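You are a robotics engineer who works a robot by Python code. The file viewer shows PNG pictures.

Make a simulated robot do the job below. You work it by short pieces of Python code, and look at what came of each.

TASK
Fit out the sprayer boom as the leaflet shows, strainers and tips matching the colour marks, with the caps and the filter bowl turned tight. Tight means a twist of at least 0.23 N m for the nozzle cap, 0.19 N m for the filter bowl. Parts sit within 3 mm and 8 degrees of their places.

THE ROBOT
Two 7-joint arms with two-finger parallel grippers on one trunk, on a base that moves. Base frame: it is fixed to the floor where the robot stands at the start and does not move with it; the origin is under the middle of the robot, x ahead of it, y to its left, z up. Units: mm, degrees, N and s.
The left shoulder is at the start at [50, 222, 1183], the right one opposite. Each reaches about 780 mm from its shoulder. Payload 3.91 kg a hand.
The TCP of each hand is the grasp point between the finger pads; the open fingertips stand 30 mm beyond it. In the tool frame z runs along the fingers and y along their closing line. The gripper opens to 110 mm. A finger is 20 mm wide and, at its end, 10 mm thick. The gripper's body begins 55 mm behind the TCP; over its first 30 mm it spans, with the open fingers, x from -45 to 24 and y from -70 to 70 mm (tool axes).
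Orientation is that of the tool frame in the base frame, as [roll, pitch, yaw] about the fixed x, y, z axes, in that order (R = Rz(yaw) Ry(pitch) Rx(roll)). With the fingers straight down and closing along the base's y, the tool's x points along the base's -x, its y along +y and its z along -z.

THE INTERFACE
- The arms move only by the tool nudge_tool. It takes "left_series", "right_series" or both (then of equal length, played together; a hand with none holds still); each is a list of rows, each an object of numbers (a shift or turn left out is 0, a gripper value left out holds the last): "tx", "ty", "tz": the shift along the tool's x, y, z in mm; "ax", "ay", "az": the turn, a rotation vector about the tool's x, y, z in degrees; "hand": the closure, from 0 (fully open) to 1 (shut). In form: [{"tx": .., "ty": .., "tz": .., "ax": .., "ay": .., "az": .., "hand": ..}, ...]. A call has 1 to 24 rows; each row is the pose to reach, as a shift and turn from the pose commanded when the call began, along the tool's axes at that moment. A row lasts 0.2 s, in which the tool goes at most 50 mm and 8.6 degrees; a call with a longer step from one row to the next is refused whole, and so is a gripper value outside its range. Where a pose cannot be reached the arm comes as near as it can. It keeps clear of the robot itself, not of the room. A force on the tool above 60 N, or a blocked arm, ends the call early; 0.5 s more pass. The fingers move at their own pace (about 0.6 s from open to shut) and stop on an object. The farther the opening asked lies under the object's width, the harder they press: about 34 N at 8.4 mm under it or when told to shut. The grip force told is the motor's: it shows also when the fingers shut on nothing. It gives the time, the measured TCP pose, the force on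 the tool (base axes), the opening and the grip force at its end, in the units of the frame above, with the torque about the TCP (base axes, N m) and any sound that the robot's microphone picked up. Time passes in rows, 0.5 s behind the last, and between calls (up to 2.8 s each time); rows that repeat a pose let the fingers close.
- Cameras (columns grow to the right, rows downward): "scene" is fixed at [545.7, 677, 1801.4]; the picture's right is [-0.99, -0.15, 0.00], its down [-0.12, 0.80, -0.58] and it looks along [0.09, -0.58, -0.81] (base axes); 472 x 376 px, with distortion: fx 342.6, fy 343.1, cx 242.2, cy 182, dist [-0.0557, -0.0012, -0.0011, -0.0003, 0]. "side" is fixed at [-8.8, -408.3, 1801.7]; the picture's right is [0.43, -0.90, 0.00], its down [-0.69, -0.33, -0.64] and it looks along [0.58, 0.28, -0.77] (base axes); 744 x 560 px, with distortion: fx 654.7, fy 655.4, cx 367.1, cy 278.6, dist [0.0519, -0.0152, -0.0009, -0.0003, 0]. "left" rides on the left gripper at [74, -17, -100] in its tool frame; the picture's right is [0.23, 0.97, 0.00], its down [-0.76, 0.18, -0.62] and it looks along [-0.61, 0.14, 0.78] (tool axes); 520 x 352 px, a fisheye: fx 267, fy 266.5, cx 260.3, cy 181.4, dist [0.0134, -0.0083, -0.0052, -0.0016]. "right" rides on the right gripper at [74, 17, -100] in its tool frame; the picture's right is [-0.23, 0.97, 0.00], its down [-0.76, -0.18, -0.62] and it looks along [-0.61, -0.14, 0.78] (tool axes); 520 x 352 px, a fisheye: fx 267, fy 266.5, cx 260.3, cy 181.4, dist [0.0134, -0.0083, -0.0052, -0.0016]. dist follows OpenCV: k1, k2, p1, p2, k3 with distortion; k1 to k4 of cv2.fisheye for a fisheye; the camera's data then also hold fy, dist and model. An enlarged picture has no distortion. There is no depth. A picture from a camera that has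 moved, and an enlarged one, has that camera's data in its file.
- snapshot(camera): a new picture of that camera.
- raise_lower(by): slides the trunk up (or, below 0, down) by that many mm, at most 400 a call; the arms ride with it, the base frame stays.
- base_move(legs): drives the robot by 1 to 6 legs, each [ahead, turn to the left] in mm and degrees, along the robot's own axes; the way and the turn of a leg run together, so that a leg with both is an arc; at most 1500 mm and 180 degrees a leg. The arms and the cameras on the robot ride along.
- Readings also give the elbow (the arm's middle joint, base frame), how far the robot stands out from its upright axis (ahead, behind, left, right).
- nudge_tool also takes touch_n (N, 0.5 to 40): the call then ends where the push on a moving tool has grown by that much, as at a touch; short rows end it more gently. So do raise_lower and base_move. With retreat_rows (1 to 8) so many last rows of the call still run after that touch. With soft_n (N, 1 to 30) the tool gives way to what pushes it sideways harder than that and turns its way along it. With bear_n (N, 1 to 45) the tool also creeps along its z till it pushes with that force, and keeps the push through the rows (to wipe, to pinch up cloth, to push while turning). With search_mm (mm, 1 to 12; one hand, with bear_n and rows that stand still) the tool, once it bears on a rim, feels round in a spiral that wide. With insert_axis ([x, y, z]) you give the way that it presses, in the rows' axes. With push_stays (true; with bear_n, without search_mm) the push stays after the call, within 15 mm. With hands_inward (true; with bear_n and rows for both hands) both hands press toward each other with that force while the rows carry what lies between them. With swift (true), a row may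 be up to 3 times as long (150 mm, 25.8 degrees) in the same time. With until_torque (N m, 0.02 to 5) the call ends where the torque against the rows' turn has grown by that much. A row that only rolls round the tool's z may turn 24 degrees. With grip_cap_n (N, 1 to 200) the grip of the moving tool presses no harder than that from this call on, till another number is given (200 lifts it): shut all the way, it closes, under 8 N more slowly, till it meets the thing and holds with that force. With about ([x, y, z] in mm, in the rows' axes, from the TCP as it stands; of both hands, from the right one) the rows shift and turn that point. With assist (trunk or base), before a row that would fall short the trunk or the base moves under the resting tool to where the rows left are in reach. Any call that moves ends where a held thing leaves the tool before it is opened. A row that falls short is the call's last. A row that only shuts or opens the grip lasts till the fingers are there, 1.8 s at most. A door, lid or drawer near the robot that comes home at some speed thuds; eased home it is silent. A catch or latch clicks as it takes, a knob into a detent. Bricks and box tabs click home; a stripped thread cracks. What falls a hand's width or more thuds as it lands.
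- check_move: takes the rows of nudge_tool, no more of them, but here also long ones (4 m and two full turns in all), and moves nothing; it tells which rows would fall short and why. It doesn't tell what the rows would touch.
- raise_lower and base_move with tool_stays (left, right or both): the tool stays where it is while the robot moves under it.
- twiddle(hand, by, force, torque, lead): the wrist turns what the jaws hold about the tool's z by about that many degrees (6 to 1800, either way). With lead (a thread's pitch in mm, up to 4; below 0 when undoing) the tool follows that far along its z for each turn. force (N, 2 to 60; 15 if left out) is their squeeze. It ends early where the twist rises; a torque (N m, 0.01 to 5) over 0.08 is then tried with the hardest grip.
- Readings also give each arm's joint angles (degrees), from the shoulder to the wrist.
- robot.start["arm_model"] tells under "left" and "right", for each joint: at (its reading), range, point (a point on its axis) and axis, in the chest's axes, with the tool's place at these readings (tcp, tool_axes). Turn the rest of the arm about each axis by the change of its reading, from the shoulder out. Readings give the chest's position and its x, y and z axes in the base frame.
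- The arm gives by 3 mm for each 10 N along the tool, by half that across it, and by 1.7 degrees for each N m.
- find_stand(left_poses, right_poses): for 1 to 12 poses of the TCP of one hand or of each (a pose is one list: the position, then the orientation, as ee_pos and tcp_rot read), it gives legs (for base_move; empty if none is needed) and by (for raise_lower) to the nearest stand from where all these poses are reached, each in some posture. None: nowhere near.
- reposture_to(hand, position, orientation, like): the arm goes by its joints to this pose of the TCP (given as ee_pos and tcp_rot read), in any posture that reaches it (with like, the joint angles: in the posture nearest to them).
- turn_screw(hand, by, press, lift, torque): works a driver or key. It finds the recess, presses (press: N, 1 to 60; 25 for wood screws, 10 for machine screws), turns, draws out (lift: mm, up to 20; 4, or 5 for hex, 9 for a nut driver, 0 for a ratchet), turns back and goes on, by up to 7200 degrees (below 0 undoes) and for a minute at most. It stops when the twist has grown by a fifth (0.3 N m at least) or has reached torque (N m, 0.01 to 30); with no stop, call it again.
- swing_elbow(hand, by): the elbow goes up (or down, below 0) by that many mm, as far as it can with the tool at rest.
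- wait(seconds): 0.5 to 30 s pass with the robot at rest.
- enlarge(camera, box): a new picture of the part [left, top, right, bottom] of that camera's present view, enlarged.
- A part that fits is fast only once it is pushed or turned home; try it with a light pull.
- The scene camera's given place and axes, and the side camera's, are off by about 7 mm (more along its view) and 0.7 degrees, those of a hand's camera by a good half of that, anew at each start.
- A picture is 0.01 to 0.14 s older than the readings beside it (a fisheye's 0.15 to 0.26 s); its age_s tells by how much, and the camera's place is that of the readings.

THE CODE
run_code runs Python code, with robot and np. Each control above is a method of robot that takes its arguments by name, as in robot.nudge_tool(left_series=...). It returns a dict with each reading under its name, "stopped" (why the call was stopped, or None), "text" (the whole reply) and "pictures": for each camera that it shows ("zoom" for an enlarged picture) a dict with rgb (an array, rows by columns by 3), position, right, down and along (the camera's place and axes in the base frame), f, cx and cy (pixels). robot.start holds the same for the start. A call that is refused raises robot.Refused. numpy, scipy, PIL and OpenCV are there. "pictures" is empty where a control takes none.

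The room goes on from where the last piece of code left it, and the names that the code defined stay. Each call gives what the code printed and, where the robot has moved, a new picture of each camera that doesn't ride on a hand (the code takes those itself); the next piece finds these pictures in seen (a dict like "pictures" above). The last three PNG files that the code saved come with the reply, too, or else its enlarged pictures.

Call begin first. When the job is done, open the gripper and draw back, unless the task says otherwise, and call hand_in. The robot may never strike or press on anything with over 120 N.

Request:
begin()

```text
The code runs in /workdir/runs/start0.
time: 0.0
left_ee_pos: [425.5, 252.5, 1159.6]
left_tcp_rot: [179.9, 0.1, -179.9]
left_wrist_force: [-0.6, 0.9, 0.4]
left_torque: [0.01, 0.0, 0.01]
left_gripper_width: 109.9
left_finger_force: 0.2
left_joint angles: [110.2, 52.4, -85.0, 98.6, -74.0, 108.6, -130.5]
left_elbow: [236.1, 447.0, 1255.5]
right_ee_pos: [324.8, -106.1, 1190.3]
right_tcp_rot: [-180.0, 0.0, 180.0]
right_wrist_force: [-0.3, -0.2, -1.3]
right_torque: [0.01, 0.01, 0.0]
right_gripper_width: 110.0
right_finger_force: 0.1
right_joint angles: [102.7, 31.6, -63.3, 112.9, -65.0, 115.2, -90.4]
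right_elbow: [306.8, -363.0, 1248.7]
trunk travel left (down, up): [-425.0, 57.0]
robot x, y, heading: [-1.9, 0.9, 0.0]
stands out: [474.0, 293.0, 510.0, 431.0]
chest position: [0.8, -1.0, 1182.9]
chest axes: [[1.0, 0.0, 0.0], [0.0, 1.0, 0.0], [0.0, 0.0, 1.0]]
at 0 s; pictures: scene, side
```

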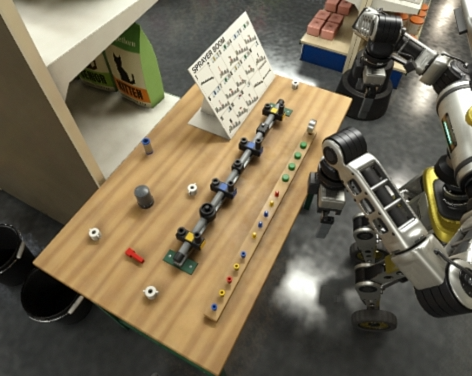

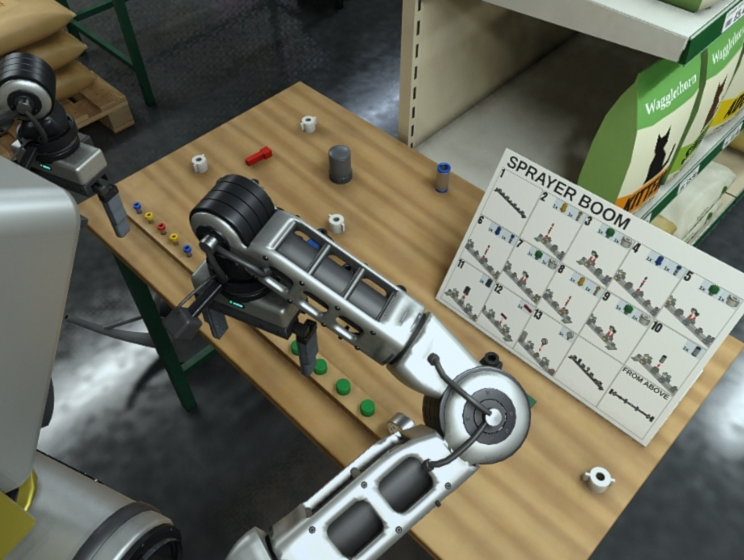

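```python
from PIL import Image
import cv2, json
print(robot.start.keys())
print(json.dumps(robot.start['arm_model'],default=str))
def save(p,name,scale=1):
    im=Image.fromarray(np.asarray(p['rgb']).astype(np.uint8))
    if scale!=1: im=im.resize((int(im.width*scale),int(im.height*scale)),Image.LANCZOS)
    im.save(name)
r=robot.enlarge(camera='side',box=[430,140,744,450])
print(r['text'])
print({k:(v if k!='rgb' else v.shape) for k,v in r['pictures']['zoom'].items()})
save(r['pictures']['zoom'],'a.png')
```

```text
dict_keys(['stopped', 'text', 'time', 'left_ee_pos', 'left_tcp_rot', 'left_wrist_force', 'left_torque', 'left_gripper_width', 'left_finger_force', 'left_joint angles', 'left_elbow', 'right_ee_pos', 'right_tcp_rot', 'right_wrist_force', 'right_torque', 'right_gripper_width', 'right_finger_force', 'right_joint angles', 'right_elbow', 'trunk travel left (down, up)', 'robot x, y, heading', 'stands out', 'chest position', 'chest axes', 'pictures', 'arm_model'])
{"left": {"at": [110.18, 52.39, -84.98, 98.61, -73.99, 108.55, -130.5], "range": [[-66.0, 170.0], [-23.0, 147.0], [-147.0, 147.0], [2.0, 144.0], [-164.0, 164.0], [-115.0, 115.0], [-172.0, 172.0]], "point": [[50.0, 157.8, 0.0], [50.0, 222.2, 0.0], [101.1, 293.0, 18.8], [234.7, 445.8, 69.7], [305.0, 393.4, 104.4], [425.7, 252.4, 166.8], [425.8, 252.4, 111.8]], "axis": [[0.0, -1.0, 0.0], [-0.345, 0.0, 0.9386], [-0.5728, -0.7922, -0.2105], [0.4088, -0.0534, -0.9111], [-0.6167, 0.7197, -0.3189], [0.7594, 0.6506, -0.0002], [-0.0003, 0.0008, 1.0]], "slides": [false, false, false, false, false, false, false], "tcp": [425.8, 252.3, -23.2], "tool_axes": [[-1.0, -0.0015, -0.0003], [-0.0015, 1.0, -0.0008], [0.0003, -0.0008, -1.0]]}, "right": {"at": [102.67, 31.58, -63.31, 112.9, -65.0, 115.16, -90.41], "range": [[-66.0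, 170.0], [-23.0, 147.0], [-147.0, 147.0], [2.0, 144.0], [-164.0, 164.0], [-115.0, 115.0], [-172.0, 172.0]], "point": [[50.0, -157.8, 0.0], [50.0, -222.2, 0.0], [124.2, -269.0, 16.7], [304.5, -362.9, 66.4], [323.2, -283.2, 113.3], [324.4, -106.0, 196.6], [324.4, -106.0, 141.6]], "axis": [[0.0, -1.0, 0.0], [0.2194, 0.0, -0.9756], [0.8311, -0.5237, 0.1869], [-0.4255, -0.3826, 0.8201], [0.0063, 0.905, 0.4254], [-1.0, 0.0071, -0.0002], [0.0002, 0.0003, -1.0]], "slides": [false, false, false, false, false, false, false], "tcp": [324.5, -105.9, 6.6], "tool_axes": [[-1.0, -0.0001, -0.0002], [-0.0001, 1.0, 0.0003], [0.0002, 0.0003, -1.0]]}}
1.83 times; it has an f, cx and cy of its own
{'position': array([  -8.8, -408.3, 1801.7]), 'right': array([ 0.434 , -0.9009,  0.    ]), 'down': array([-0.6899, -0.3323, -0.6431]), 'along': array([ 0.5794,  0.2791, -0.7658]), 'f': 1197.1, 'cx': 62.6, 'cy': 252.1, 'age_s': 0.059, 'rgb': (564, 744, 3)}
at 0 s; pictures: a.png
```

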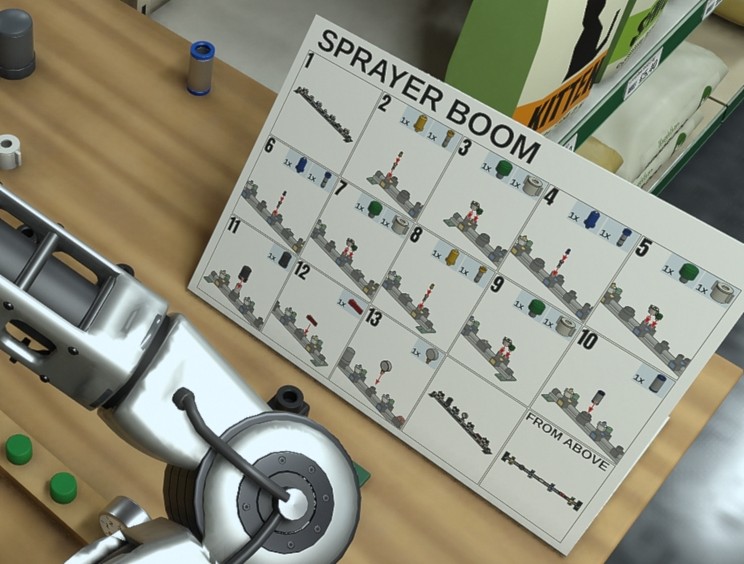

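```python
def zoom(cam,box,name):
    r=robot.enlarge(camera=cam,box=box)
    p=r['pictures']['zoom']
    save(p,name)
    return p
p=zoom('side',[480,160,610,260],'a.png')
p=zoom('side',[545,185,675,285],'b.png')
p=zoom('side',[620,235,744,335],'c.png')
```

```text
at 0 s; pictures: a.png, b.png, c.png
```

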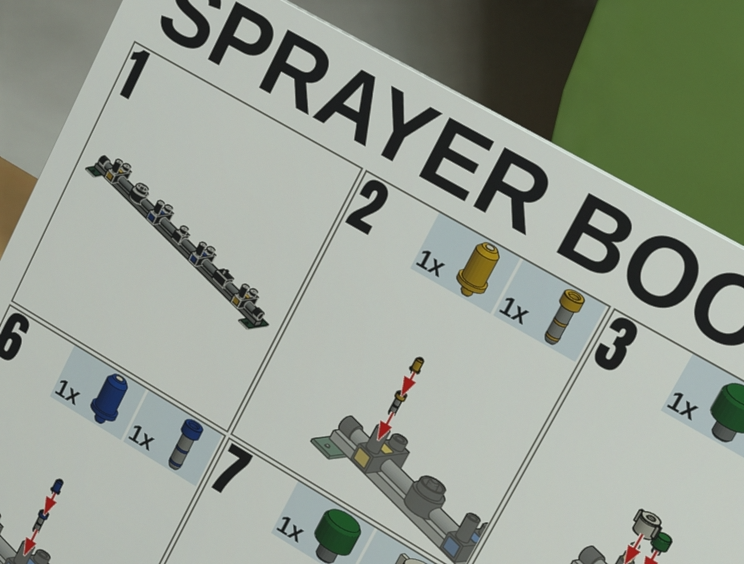

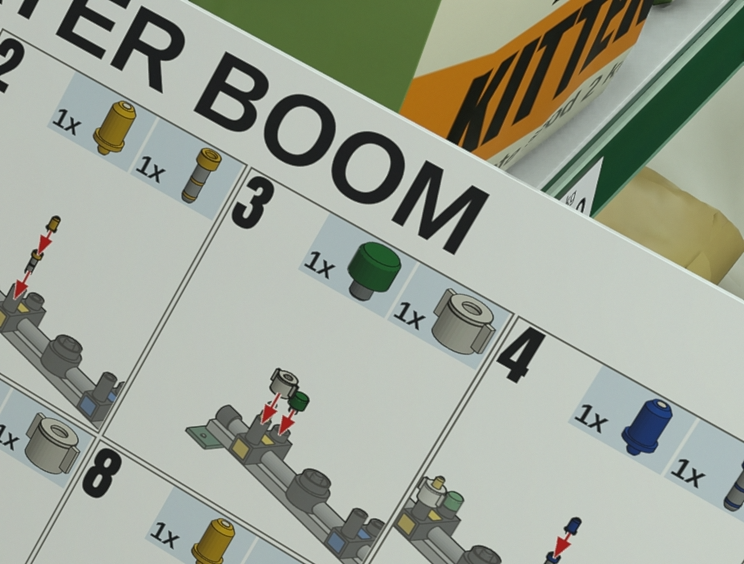

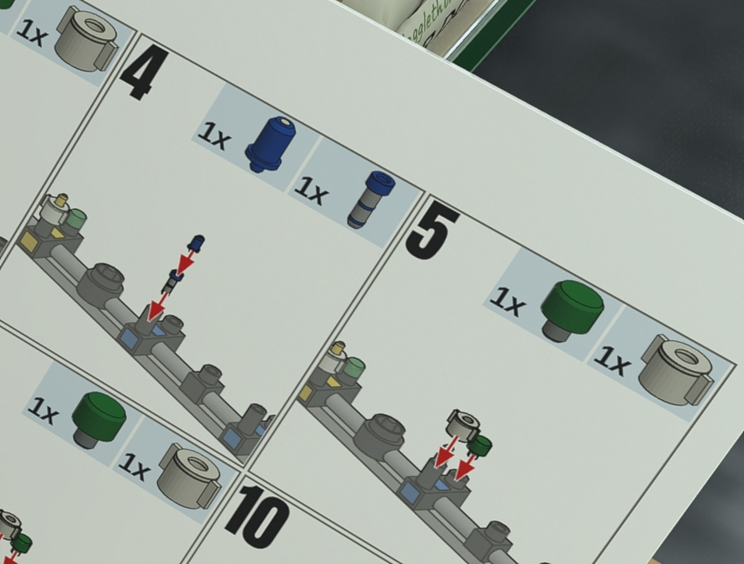

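```python
p=zoom('side',[450,205,574,300],'a.png')
p=zoom('side',[530,255,654,350],'b.png')
p=zoom('side',[590,290,714,400],'c.png')
```

```text
at 0 s; pictures: a.png, b.png, c.png
```

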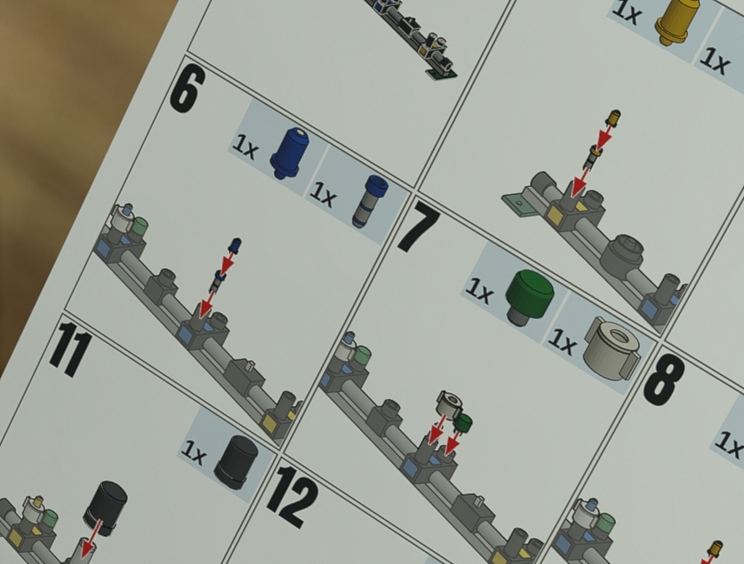

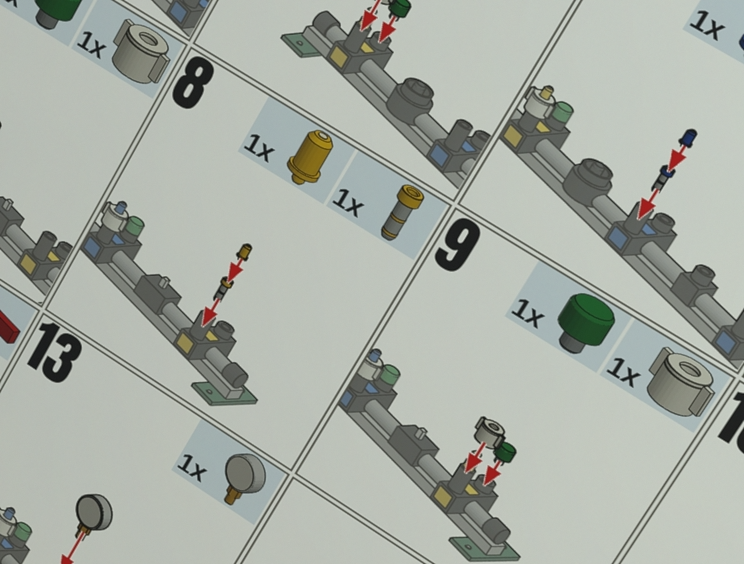

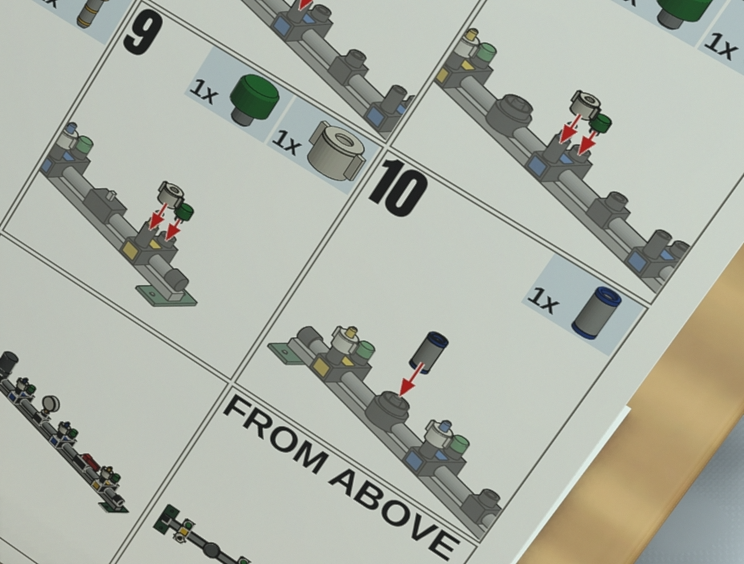

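```python
p=zoom('side',[435,255,559,350],'a.png')
p=zoom('side',[505,300,629,395],'b.png')
p=zoom('side',[560,345,684,445],'c.png')
```

```text
at 0 s; pictures: a.png, b.png, c.png
```

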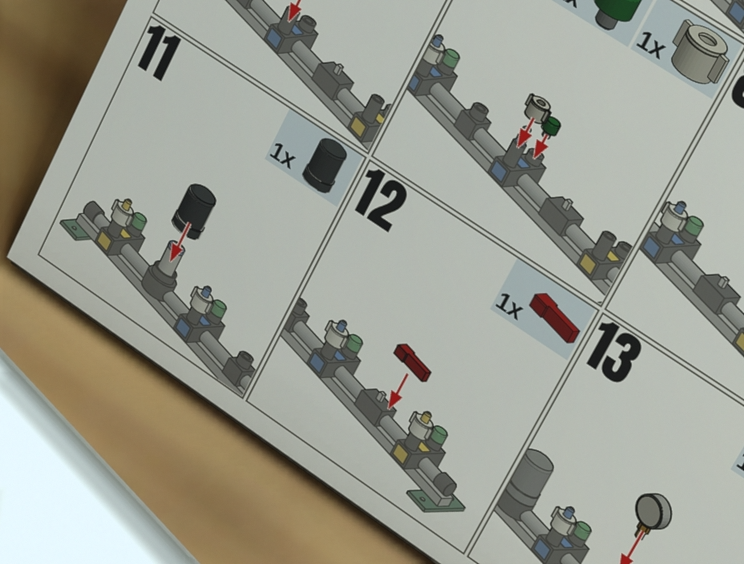

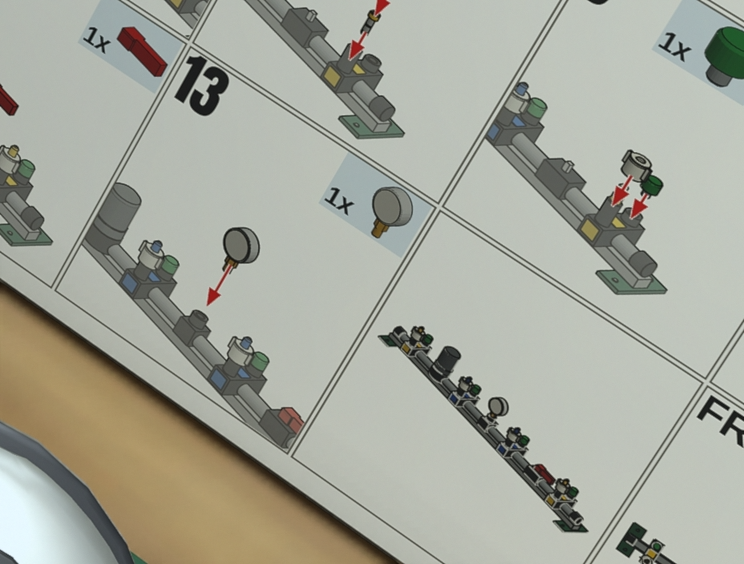

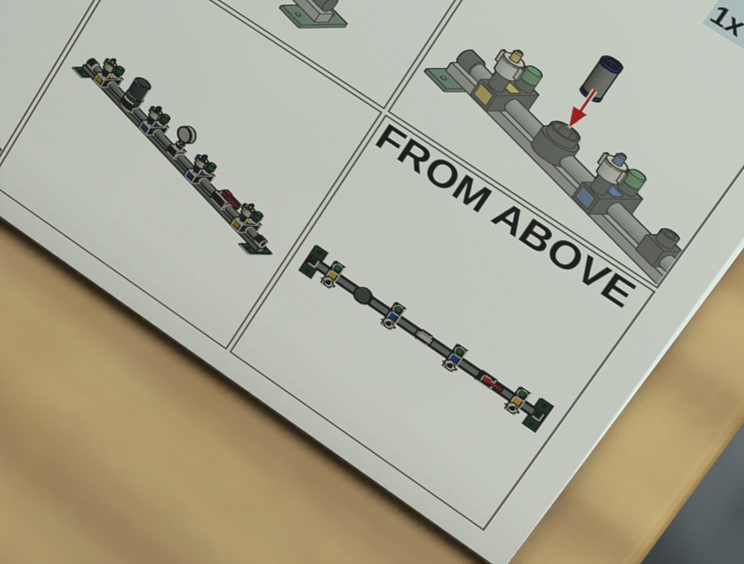

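```python
p=zoom('scene',[140,190,270,330],'a.png')
p=zoom('scene',[200,90,330,220],'b.png')
p=zoom('scene',[70,130,210,310],'c.png')
```

```text
at 0 s; pictures: a.png, b.png, c.png
```

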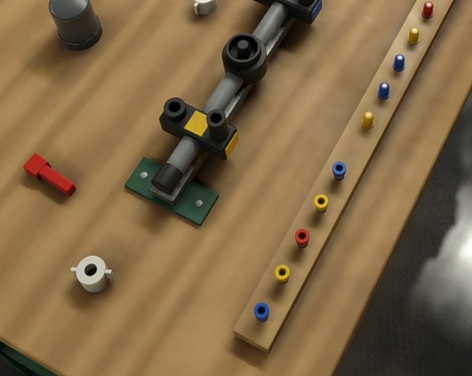

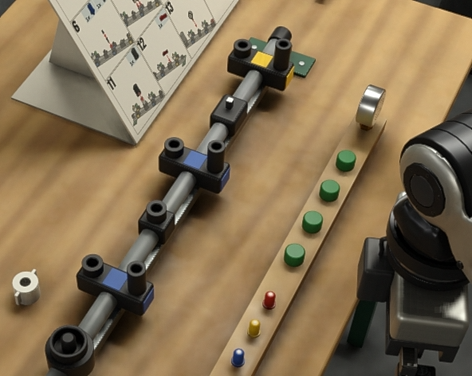

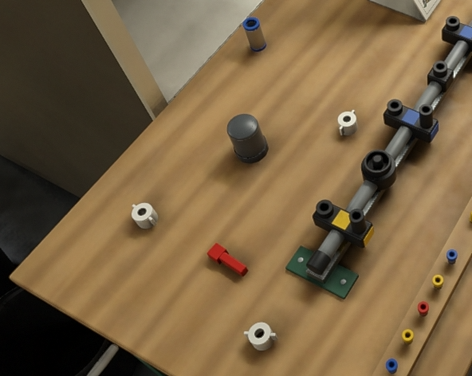

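```python
from scipy.spatial.transform import Rotation as Rot
np.set_printoptions(precision=2,suppress=True,linewidth=160)
for c in ['scene','side']:
    print({k:(v if k!='rgb' else v.shape) for k,v in robot.start['pictures'][c].items()})
def camR(p): return np.array([p['right'],p['down'],p['along']],float).T
def ray(p,uv):
    K=np.array([[p['f'],0,p['cx']],[0,p.get('fy',p['f']),p['cy']],[0,0,1.]])
    pt=np.array(uv,float).reshape(1,1,2)
    if 'dist' in p and p['dist'] is not None:
        D=np.array(p['dist'],float)
        if len(D)==4: xy=cv2.fisheye.undistortPoints(pt,K,D).ravel()
        else: xy=cv2.undistortPoints(pt,K,D).ravel()
    else: xy=np.array([(uv[0]-K[0,2])/K[0,0],(uv[1]-K[1,2])/K[1,1]])
    d=camR(p)@np.array([xy[0],xy[1],1.]); return np.array(p['position'],float),d/np.linalg.norm(d)
def proj(p,X):
    X=np.atleast_2d(np.array(X,float))
    Xc=(X-np.array(p['position'],float))@camR(p)
    K=np.array([[p['f'],0,p['cx']],[0,p.get('fy',p['f']),p['cy']],[0,0,1.]])
    if 'dist' in p and p['dist'] is not None:
        D=np.array(p['dist'],float)
        if len(D)==4: uv=cv2.fisheye.projectPoints(Xc.reshape(-1,1,3),np.zeros(3),np.zeros(3),K,D)[0]
        else: uv=cv2.projectPoints(Xc.reshape(-1,1,3),np.zeros(3),np.zeros(3),K,D)[0]
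        uv=uv.reshape(-1,2)
    else: uv=np.c_[K[0,0]*Xc[:,0]/Xc[:,2]+K[0,2],K[1,1]*Xc[:,1]/Xc[:,2]+K[1,2]]
    return uv if len(uv)>1 else uv[0]
def tri(rays):
    A=np.zeros((3,3));b=np.zeros(3)
    for o,d in rays:
        M=np.eye(3)-np.outer(d,d);A+=M;b+=M@o
    X=np.linalg.solve(A,b)
    res=[np.linalg.norm((np.eye(3)-np.outer(d,d))@(X-o)) for o,d in rays]
    return X,np.array(res)
def onz(p,uv,z):
    o,d=ray(p,uv); return o+d*(z-o[2])/d[2]
S=robot.start['pictures']
for n,a,b in [('capA',(150,291),(199,160)),('capB',(95,233),(308,121)),('capC',(192,188),(337,220)),('capD',(295,83),(598,475)),('screen',(146,141),(444,166)),('bowl',(142,191),(340,151)),('corner',(34,264),(300,82)),('str0',(214,307),(136,205)),('green4',(304,145),(368,406))]:
    print(n,*tri([ray(S['scene'],a),ray(S['side'],b)]))
```

```text
{'position': array([ 545.7,  677. , 1801.4]), 'right': array([-0.99, -0.15,  0.  ]), 'down': array([-0.12,  0.8 , -0.58]), 'along': array([ 0.09, -0.58, -0.81]), 'f': 342.6, 'cx': 242.2, 'cy': 182.0, 'fy': 343.1, 'dist': array([-0.06, -0.  , -0.  , -0.  ,  0.  ]), 'model': 'radial', 'age_s': 0.058, 'rgb': (376, 472, 3)}
{'position': array([  -8.8, -408.3, 1801.7]), 'right': array([ 0.43, -0.9 ,  0.  ]), 'down': array([-0.69, -0.33, -0.64]), 'along': array([ 0.58,  0.28, -0.77]), 'f': 654.7, 'cx': 367.1, 'cy': 278.6, 'fy': 655.4, 'dist': array([ 0.05, -0.02, -0.  , -0.  ,  0.  ]), 'model': 'radial', 'age_s': 0.059, 'rgb': (560, 744, 3)}
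capA [845.71 414.15 862.08] [1.81 1.81]
capB [1070.17  266.77  862.25] [3.28 3.28]
capC [811.71  56.63 862.13] [2.77 2.77]
capD [ 503.42 -538.7   865.95] [2.23 2.23]
screen [1011.91  -91.69  902.5 ] [4.14 4.14]
bowl [954.01 122.06 909.41] [4.02 4.02]
corner [1234.3   384.09  833.17] [4.72 4.72]
str0 [660.04 433.2  877.73] [2.14 2.14]
green4 [ 452.49 -184.05  872.09] [4.32 4.32]
at 0 s; pictures: none, as the robot has not moved
```

```python
def ortho(p,z,x0,x1,y0,y1,s=1.0):
    xs=np.arange(x1,x0,-s); ys=np.arange(y1,y0,-s)
    X,Y=np.meshgrid(xs,ys,indexing='ij')
    uv=proj(p,np.c_[X.ravel(),Y.ravel(),np.full(X.size,z)]).reshape(X.shape+(2,)).astype(np.float32)
    return cv2.remap(np.asarray(p['rgb']).astype(np.uint8),uv[...,0],uv[...,1],cv2.INTER_CUBIC)
im=ortho(S['scene'],837,200,1300,-800,700,1.5)
for x in range(200,1301,100):
    v=int((1300-x)/1.5); cv2.line(im,(0,v),(im.shape[1],v),(0,255,255),1); cv2.putText(im,str(x),(2,v-2),0,0.4,(255,255,0),1)
for y in range(-800,701,100):
    u=int((700-y)/1.5); cv2.line(im,(u,0),(u,im.shape[0]),(0,255,255),1); cv2.putText(im,str(y),(u+2,12),0,0.4,(255,255,0),1)
Image.fromarray(im).save('a.png')
for uv in [(218,375),(352,97),(34,264)]: print(onz(S['scene'],uv,837))
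p=zoom('scene',[220,120,472,376],'b.png')
```

```text
[620.39 588.32 837.  ]
[ 253.69 -519.73  837.  ]
[1226.25  387.83  837.  ]
at 0 s; pictures: a.png, b.png
```

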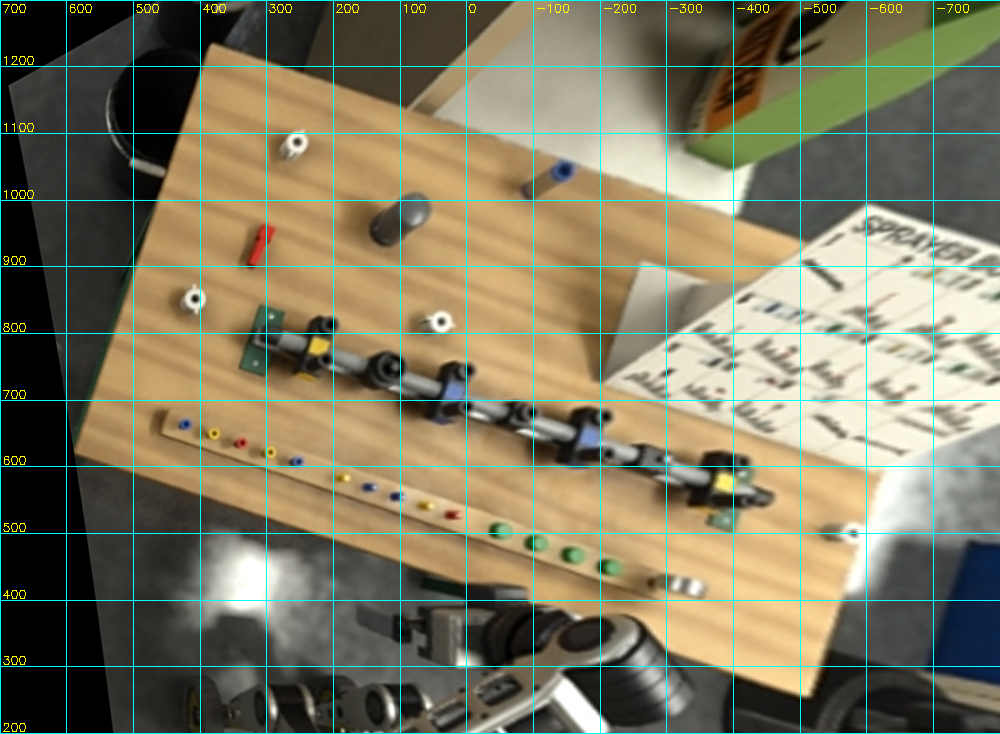

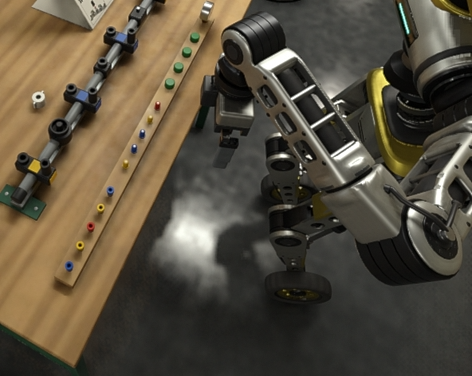

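```python
ST={'r':robot.start}
def upd(r):
    if 'left_ee_pos' in r: ST['r']=r
    return r
def pose(h,r=None):
    r=r or ST['r']
    return np.array(r[h+'_ee_pos'],float),Rot.from_euler('xyz',r[h+'_tcp_rot'],degrees=True).as_matrix()
r=robot.snapshot(camera='left'); print(r['text']); print(r.keys()); pl=r['pictures']['left']
print({k:(v if k!='rgb' else v.shape) for k,v in pl.items()})
save(pl,'a.png',1.5)
r=robot.snapshot(camera='right'); pr=r['pictures']['right']; save(pr,'b.png',1.5)
P,R=pose('left'); print(R.T@(pl['position']-P)); print((R.T@camR(pl)).T)
for uv in [(375,320),(358,250)]:
    for z in [80,120]: print(onz(S['scene'],uv,z))
```

```text
taken
dict_keys(['stopped', 'text', 'taken', 'pictures'])
{'position': array([ 352.9,  236.1, 1257.9]), 'right': array([-0.23,  0.97,  0.  ]), 'down': array([0.76, 0.18, 0.62]), 'along': array([ 0.61,  0.14, -0.78]), 'f': 267.0, 'cx': 260.3, 'cy': 181.4, 'fy': 266.5, 'dist': array([ 0.01, -0.01, -0.01, -0.  ]), 'model': 'fisheye', 'age_s': 0.179, 'rgb': (352, 520, 3)}
[ 72.46 -16.1  -98.45]
[[ 0.23  0.97  0.  ]
 [-0.76  0.18 -0.62]
 [-0.61  0.14  0.78]]
[-32.6  174.08  80.  ]
[-19.16 185.77 120.  ]
[  37.63 -190.14   80.  ]
[  49.44 -169.99  120.  ]
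at 0 s; pictures: a.png, b.png
```

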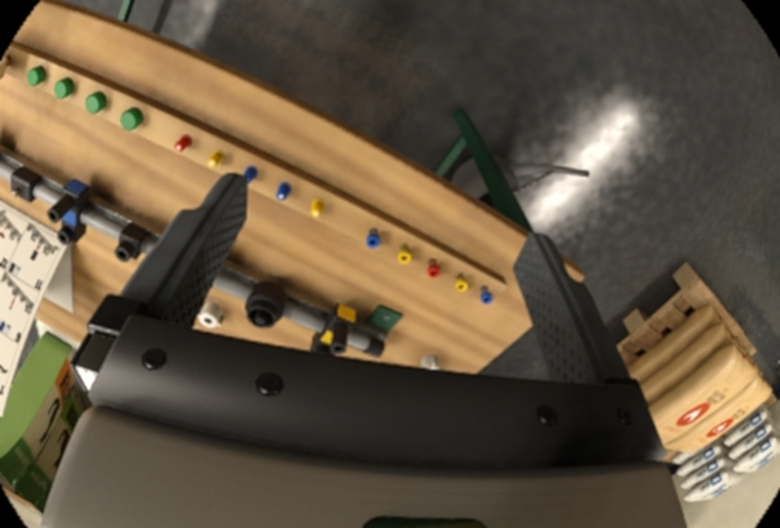

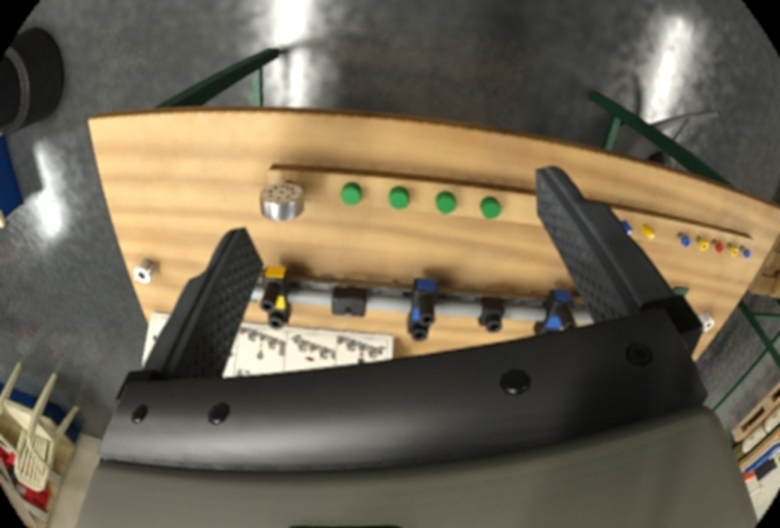

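```python
from scipy.optimize import least_squares
AM=robot.start['arm_model']
TH=np.radians(-18.4)
RT=Rot.from_euler('z',TH).as_matrix()   # table->world
def T2W(p): return RT@np.array(p,float)
def W2T(p): return RT.T@np.array(p,float)
def fk(h,q,full=False):
    m=AM[h]; Rr=np.eye(3); t=np.zeros(3); pts=[]
    for i in range(7):
        a=np.array(m['axis'][i]); a=a/np.linalg.norm(a); p=np.array(m['point'][i])
        pts.append(Rr@p+t)
        Ri=Rot.from_rotvec(a*np.radians(q[i]-m['at'][i])).as_matrix()
        t=t+Rr@(p-Ri@p); Rr=Rr@Ri
    P=Rr@np.array(m['tcp'])+t; R=Rr@np.array(m['tool_axes']).T
    return (P,R,pts) if full else (P,R)
def ik(h,P,R,q0,w=0.02):
    m=AM[h]; lo=np.array(m['range'])[:,0]+2; hi=np.array(m['range'])[:,1]-2
    q0=np.clip(q0,lo+1e-3,hi-1e-3)
    def f(q):
        p,r=fk(h,q); return np.r_[p-P,Rot.from_matrix(r@R.T).as_rotvec()*300,w*(q-q0)]
    s=least_squares(f,q0,bounds=(lo,hi)); return s.x,np.linalg.norm(s.fun[:6])
def Rdown(yaw=0,tilt=0):
    # yaw in table frame: 0 = camera on the robot's side, closing along the boom; tilt>0: fingers point forward
    return RT@Rot.from_euler('z',yaw,degrees=True).as_matrix()@Rot.from_euler('y',-tilt,degrees=True).as_matrix()@np.diag([-1.,1,-1])
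for n,a,b in [('leafTL',(188,69),(507,149)),('leafBL',(229,138),(437,297)),('leafBR',(275,75),(646,444))]:
    X,e=tri([ray(S['scene'],a),ray(S['side'],b)]); print(n,W2T(X),e)
print(robot.check_move(left_series=[dict(tz=200)])['text'])
print(robot.find_stand(left_poses=[list(T2W([989,233,910]))+list(Rot.from_matrix(Rdown()).as_euler('xyz',degrees=True))])['text'])
```

```text
leafTL [ 898.61   43.44 1108.18] [0.57 0.57]
leafBL [754.01  43.47 847.15] [0.35 0.35]
leafBR [ 750.74 -377.79  853.88] [1.48 1.48]
every row is in reach
legs: None
by: None
at 0 s; pictures: scene, side
```

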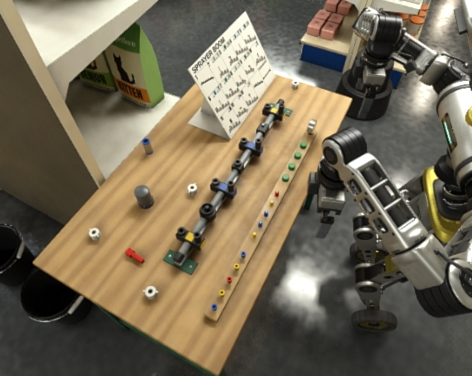

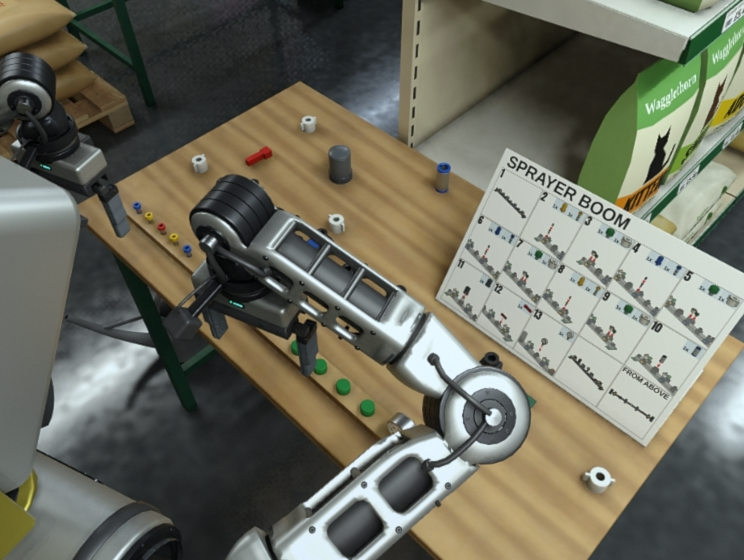

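```python
def P6(pt,R): return [float(x) for x in list(T2W(pt))+list(Rot.from_matrix(R).as_euler('xyz',degrees=True))]
for nm,pt,R in [('screen30',[989,233,890],Rdown(0,30)),('screen60',[989,233,890],Rdown(0,60)),('screen90',[989,233,890],Rdown(0,85)),('capB',[931,591,880],Rdown()),('capB30',[931,591,880],Rdown(0,30)),('bowl',[867,417,920],Rdown()),('handle',[785,588,870],Rdown()),('body1',[640,461,930],Rdown())]:
    r=robot.find_stand(left_poses=[P6(pt,R)]); print(nm,r['text'].replace('\n',' '))
```

```text
screen30 legs: [[0.0, 18.4], [237.2, 0.0], [0.0, -108.4]] by: -100.0
screen60 legs: [[0.0, 18.4], [237.2, 0.0], [0.0, -78.4]] by: -100.0
screen90 legs: [[0.0, -18.4], [237.2, 0.0], [0.0, -11.6]] by: -300.0
capB legs: [[0.0, 45.0], [424.3, 0.0], [0.0, -135.0]] by: -100.0
capB30 legs: [[0.0, 45.0], [424.3, 0.0], [0.0, -105.0]] by: -100.0
bowl legs: [[0.0, 45.0], [424.3, 0.0], [0.0, -135.0]] by: 0.0
handle legs: [[0.0, 26.6], [335.4, 0.0], [0.0, -56.6]] by: -100.0
body1 legs: [[225.0, 0.0], [0.0, -15.0]] by: 0.0
at 0 s; pictures: scene, side
```

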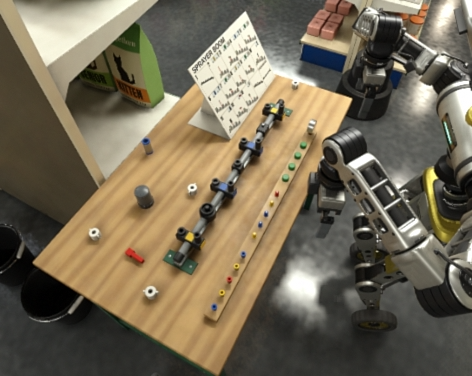

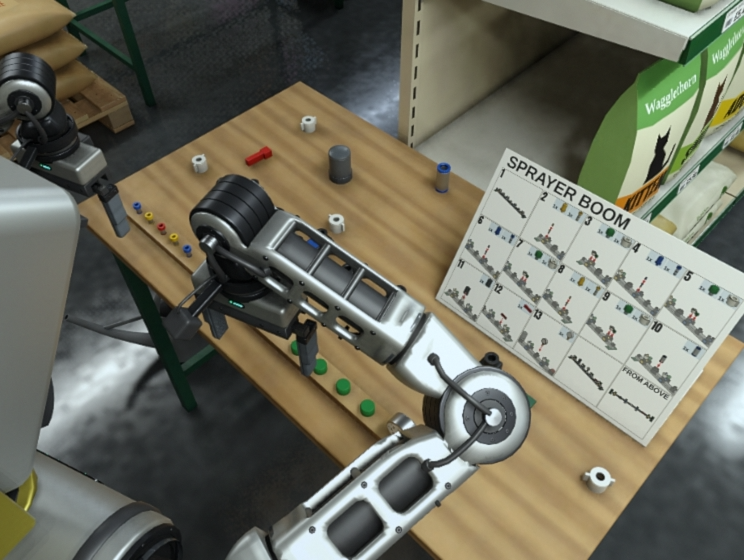

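```python
def brief(r):
    s=f"t={r.get('time')} stopped={r['stopped']}"
    print(s)
def base_to(u,v,hd,back=False):
    x,y,h=ST['r']['robot x, y, heading']
    tg=T2W([u,v,0])[:2]; d=tg-np.array([x,y]); L=np.linalg.norm(d)
    hw=hd+np.degrees(TH); wrap=lambda a:(a+180)%360-180
    if L<8: legs=[[0,wrap(hw-h)]]
    else:
        a=np.degrees(np.arctan2(d[1],d[0]))
        if back: a+=180; L=-L
        legs=[[0,wrap(a-h)],[L,0],[0,wrap(hw-a)]]
    legs=[[float(a),float(b)] for a,b in legs]
    r=upd(robot.base_move(legs=legs)); x,y,h=r['robot x, y, heading']
    print(legs,r['stopped'],'base(u,v,hd)',W2T([x,y,0])[:2],h-np.degrees(TH)); return r
r=base_to(170,300,0)
print(r['text'])
```

```text
[[0.0, 41.73944731630996], [345.6319275828838, 0.0], [0.0, -60.13944731630997]] None base(u,v,hd) [159.72 293.52] 1.2000000000000028
time: 6.9
left_ee_pos: [724.3, 343.9, 1159.0]
left_tcp_rot: [-180.0, 0.1, 163.0]
left_wrist_force: [-0.4, -0.2, 0.1]
left_torque: [0.03, -0.01, -0.02]
left_gripper_width: 109.9
left_finger_force: 0.0
left_joint angles: [110.1, 52.3, -84.9, 98.5, -74.1, 108.6, -130.5]
left_elbow: [598.4, 585.3, 1252.4]
right_ee_pos: [522.6, 32.6, 1189.7]
right_tcp_rot: [180.0, 0.0, 162.8]
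right_wrist_force: [-0.1, 0.7, 0.7]
right_torque: [0.01, 0.01, 0.0]
right_gripper_width: 110.0
right_finger_force: 0.0
right_joint angles: [102.7, 31.6, -63.3, 112.9, -65.0, 115.2, -90.4]
right_elbow: [424.2, -208.9, 1249.2]
trunk travel left (down, up): [-425.0, 57.0]
robot x, y, heading: [244.2, 228.1, -17.2]
stands out: [474.0, 293.0, 511.0, 430.0]
chest position: [243.9, 229.1, 1182.6]
chest axes: [[0.9551, -0.2961, 0.0001], [0.2961, 0.9551, -0.0003], [0.0, 0.0003, 1.0]]
at 7 s; pictures: scene, side
```

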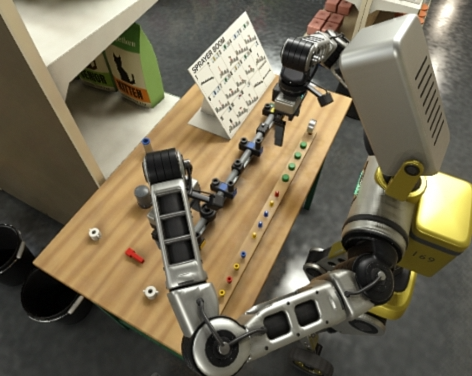

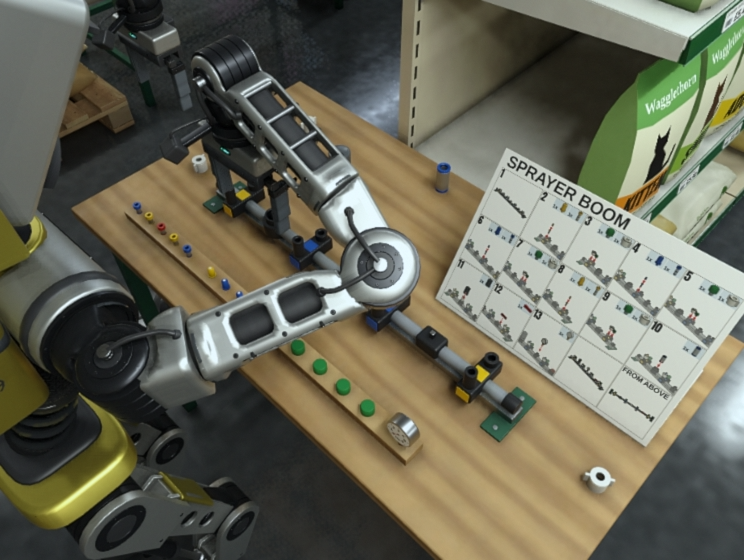

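```python
def tp(h,r=None):
    P,R=pose(h,r); return RT.T@P,RT.T@R
def Rd(yaw=0,tilt=0,roll=0):
    return Rot.from_euler('z',yaw,degrees=True).as_matrix()@Rot.from_euler('y',-tilt,degrees=True).as_matrix()@Rot.from_euler('x',roll,degrees=True).as_matrix()@np.diag([-1.,1,-1])
def mkrow(d,a,hand=None):
    row=dict(tx=float(d[0]),ty=float(d[1]),tz=float(d[2]),ax=float(a[0]),ay=float(a[1]),az=float(a[2]))
    if hand is not None: row['hand']=float(hand)
    return row
def rows_to(h,P,R=None,hand=None,step=35,astep=7,hold=0,nmin=1):
    P0,R0=tp(h)
    if R is None: R=R0
    d=R0.T@(np.array(P,float)-P0); a=np.degrees(Rot.from_matrix(R0.T@R).as_rotvec())
    n=int(max(nmin,np.ceil(np.linalg.norm(d)/step),np.ceil(np.linalg.norm(a)/astep)))
    return [mkrow(d*k/n,a*k/n,hand) for k in list(range(1,n+1))+[n]*hold]
def stat(h,r=None):
    r=r or ST['r']; P,R=tp(h,r)
    e=Rot.from_matrix(R@np.diag([-1.,1,-1])).as_euler('xyz',degrees=True)
    print(f"{h} P={P} yaw={e[2]:.1f} tilt={-e[1]:.1f} roll={e[0]:.1f} F={RT.T@np.array(r[h+'_wrist_force'])} T={RT.T@np.array(r[h+'_torque'])} w={r[h+'_gripper_width']} g={r[h+'_finger_force']} q={np.round(r[h+'_joint angles']).astype(int).tolist()} stop={r['stopped']}")
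KNOWN=set(robot.start.keys())
def extra(r):
    ex={k:v for k,v in r.items() if k not in KNOWN}
    if ex: print('  extra:',ex)
def nudge(h,rows,quiet=False,**kw):
    r=upd(robot.nudge_tool(**{h+'_series':rows},**kw))
    if not quiet or r['stopped']: stat(h)
    extra(r)
    return r
def goto(h,P,R=None,hand=None,step=35,astep=7,hold=0,quiet=False,check=True,**kw):
    for it in range(6):
        rows=rows_to(h,P,R,hand,step,astep,hold)
        last=len(rows)<=24
        rows=rows[:24]
        if check:
            t=robot.check_move(**{h+'_series':rows})['text']
            if 'every row is in reach' not in t: raise RuntimeError('reach: '+t)
        r=nudge(h,rows,quiet=quiet or not last,**kw)
        if last or r['stopped']: return r
def totable(p):
    q=dict(p)
    for k in ['position','right','down','along']: q[k]=RT.T@np.array(p[k],float)
    return q
def snap(h):
    p=totable(robot.snapshot(camera=h)['pictures'][h]); p['h']=h
    if h in('left','right'): p['tcp']=tp(h)
    return p
def enl(h,box):
    p=totable(robot.enlarge(camera=h,box=[float(b) for b in box])['pictures']['zoom']); p['h']=h
    if h in('left','right'): p['tcp']=tp(h)
    return p
r=goto('left',[500,520,970],Rd(0))
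print(r['text'])
p=snap('left'); save(p,'a.png',1.5)
z=enl('left',[200,70,330,158]); save(z,'b.png'); print({k:(v if k!='rgb' else v.shape) for k,v in z.items()})
```

```text
left P=[502.36 518.05 968.5 ] yaw=-0.2 tilt=-0.3 roll=0.2 F=[ 0.28 -0.22  0.7 ] T=[0.02 0.02 0.02] w=109.9 g=0.0 q=[94, 60, -99, 126, -92, 85, -115] stop=None
  extra: {"left joints allow a turn about the tool's z of": [50.0, -280.0]}
time: 8.5
left_ee_pos: [640.2, 333.0, 968.5]
left_tcp_rot: [179.8, -0.3, 161.4]
left_wrist_force: [0.2, -0.3, 0.7]
left_torque: [0.02, 0.01, 0.02]
left_gripper_width: 109.9
left_finger_force: 0.0
left_joint angles: [93.7, 60.1, -98.9, 126.4, -91.6, 84.6, -115.2]
left_elbow: [586.1, 615.3, 1185.4]
right_ee_pos: [522.5, 32.2, 1189.7]
right_tcp_rot: [180.0, 0.0, 162.8]
right_wrist_force: [0.4, 0.6, -1.0]
right_torque: [-0.02, 0.02, -0.03]
right_gripper_width: 110.0
right_finger_force: 0.0
right_joint angles: [103.0, 31.5, -63.1, 112.5, -64.7, 115.5, -90.4]
right_elbow: [423.4, -207.2, 1249.2]
left joints allow a turn about the tool's z of: [50.0, -280.0]
trunk travel left (down, up): [-425.0, 57.0]
robot x, y, heading: [244.2, 228.1, -17.2]
stands out: [394.0, 293.0, 532.0, 430.0]
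chest position: [242.7, 230.3, 1179.3]
chest axes: [[0.955, -0.2965, 0.0], [0.2965, 0.955, 0.0], [0.0, 0.0, 1.0]]
{'position': array([ 427.5 ,  500.42, 1068.4 ]), 'right': array([-0.22,  0.97,  0.  ]), 'down': array([0.77, 0.17, 0.62]), 'along': array([ 0.6 ,  0.14, -0.79]), 'f': 986.1, 'cx': 240.1, 'cy': 527.2, 'age_s': 0.193, 'rgb': (520, 520, 3), 'h': 'left', 'tcp': (array([502.36, 518.05, 968.5 ]), array([[-1.  ,  0.  , -0.01],
       [ 0.  ,  1.  ,  0.  ],
       [ 0.01,  0.  , -1.  ]]))}
at 9 s; pictures: scene, side, a.png, b.png
```

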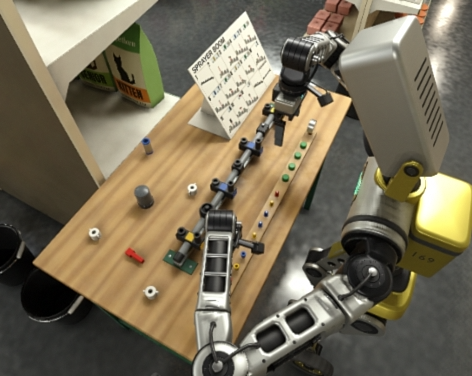

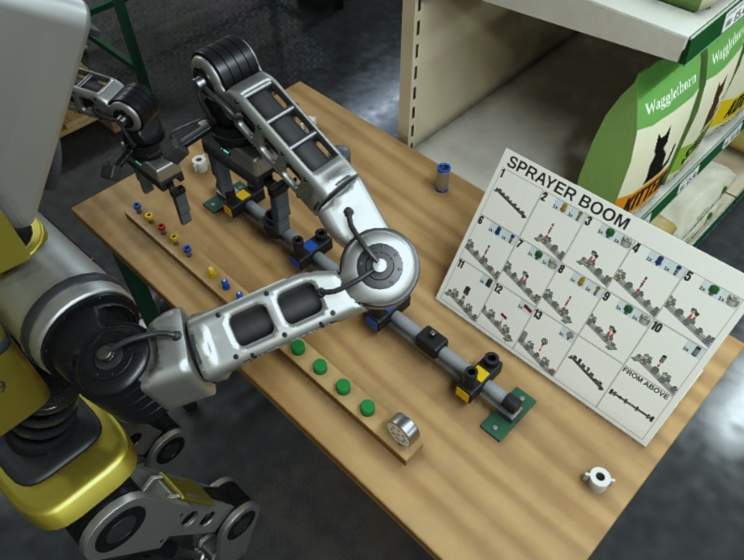

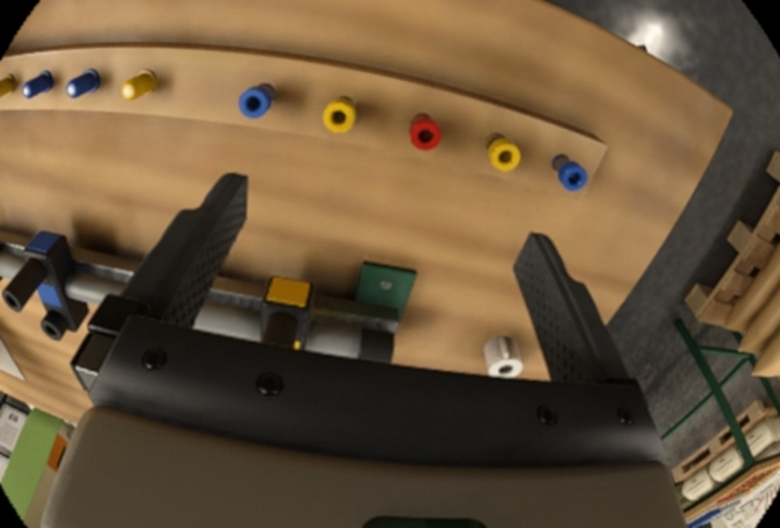

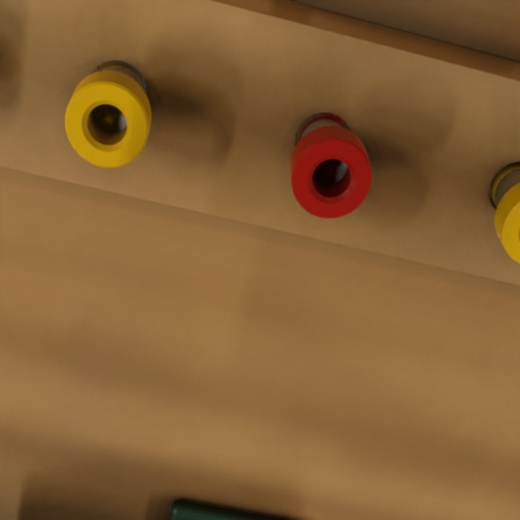

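```python
def he(p):
    P,R=p['tcp']; return R.T@(p['position']-P), np.degrees(Rot.from_matrix(R.T@camR(p)).as_rotvec())
print(he(p))
for k in range(4):
    r=upd(robot.wait(seconds=0.5)); p=snap('left'); print(tp('left')[0],p['position'],he(p),r['chest position'])
for k in range(6):
    r=nudge('left',[mkrow([5*(-1)**k,0,0],[0,0,0])]*2,quiet=True); p=snap('left'); print(tp('left')[0],p['position'],he(p),r['chest position'])
```

```text
(array([ 75.32, -17.55, -99.57]), array([-32.33, -25.8 ,  73.83]))
[503.28 516.88 968.2 ] [ 428.64  500.17 1070.  ] (array([  75.29,  -16.97, -101.28]), array([-32.55, -25.78,  73.89])) [242.6, 230.3, 1179.3]
[503.34 517.01 968.3 ] [ 428.6   500.26 1070.1 ] (array([  75.38,  -16.83, -101.31]), array([-32.48, -25.84,  73.84])) [242.6, 230.3, 1179.3]
[503.24 516.98 968.2 ] [ 428.6   500.26 1070.1 ] (array([  75.29,  -16.8 , -101.41]), array([-32.48, -25.84,  73.84])) [242.6, 230.3, 1179.3]
[503.24 516.98 968.2 ] [ 428.64  500.17 1070.1 ] (array([  75.26,  -16.89, -101.41]), array([-32.47, -25.83,  73.85])) [242.6, 230.3, 1179.3]
  extra: {"left joints allow a turn about the tool's z of": [50.0, -280.0]}
[496.16 519.26 969.3 ] [ 424.4   501.18 1069.8 ] (array([  72.19,  -18.28, -100.16]), array([-32.51, -25.77,  73.63])) [242.5, 230.4, 1179.3]
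  extra: {"left joints allow a turn about the tool's z of": [50.0, -280.0]}
[500.37 518.02 970.  ] [ 428.32  501.12 1070.2 ] (array([ 72.69, -17.16, -99.69]), array([-32.53, -25.87,  73.74])) [242.7, 230.3, 1179.3]
  extra: {"left joints allow a turn about the tool's z of": [50.0, -280.0]}
[495.56 518.53 971.2 ] [ 422.88  501.63 1070.9 ] (array([ 73.31, -17.16, -99.19]), array([-32.69, -25.74,  73.79])) [242.7, 230.3, 1179.3]
  extra: {"left joints allow a turn about the tool's z of": [50.0, -280.0]}
[501.16 519.13 971.3 ] [ 427.34  501.85 1071.7 ] (array([ 74.46, -17.54, -99.88]), array([-32.52, -25.71,  73.87])) [242.8, 230.2, 1179.3]
  extra: {"left joints allow a turn about the tool's z of": [50.0, -280.0]}
[495.34 517.93 971.1 ] [ 422.22  502.04 1070.2 ] (array([ 73.76, -16.15, -98.59]), array([-32.53, -25.74,  73.74])) [242.5, 230.4, 1179.3]
  extra: {"left joints allow a turn about the tool's z of": [50.0, -280.0]}
[499.96 519.57 970.5 ] [ 428.32  502.38 1070.6 ] (array([ 72.27, -17.44, -99.6 ]), array([-32.47, -25.72,  73.78])) [242.8, 230.2, 1179.3]
at 14 s; pictures: scene, side
```

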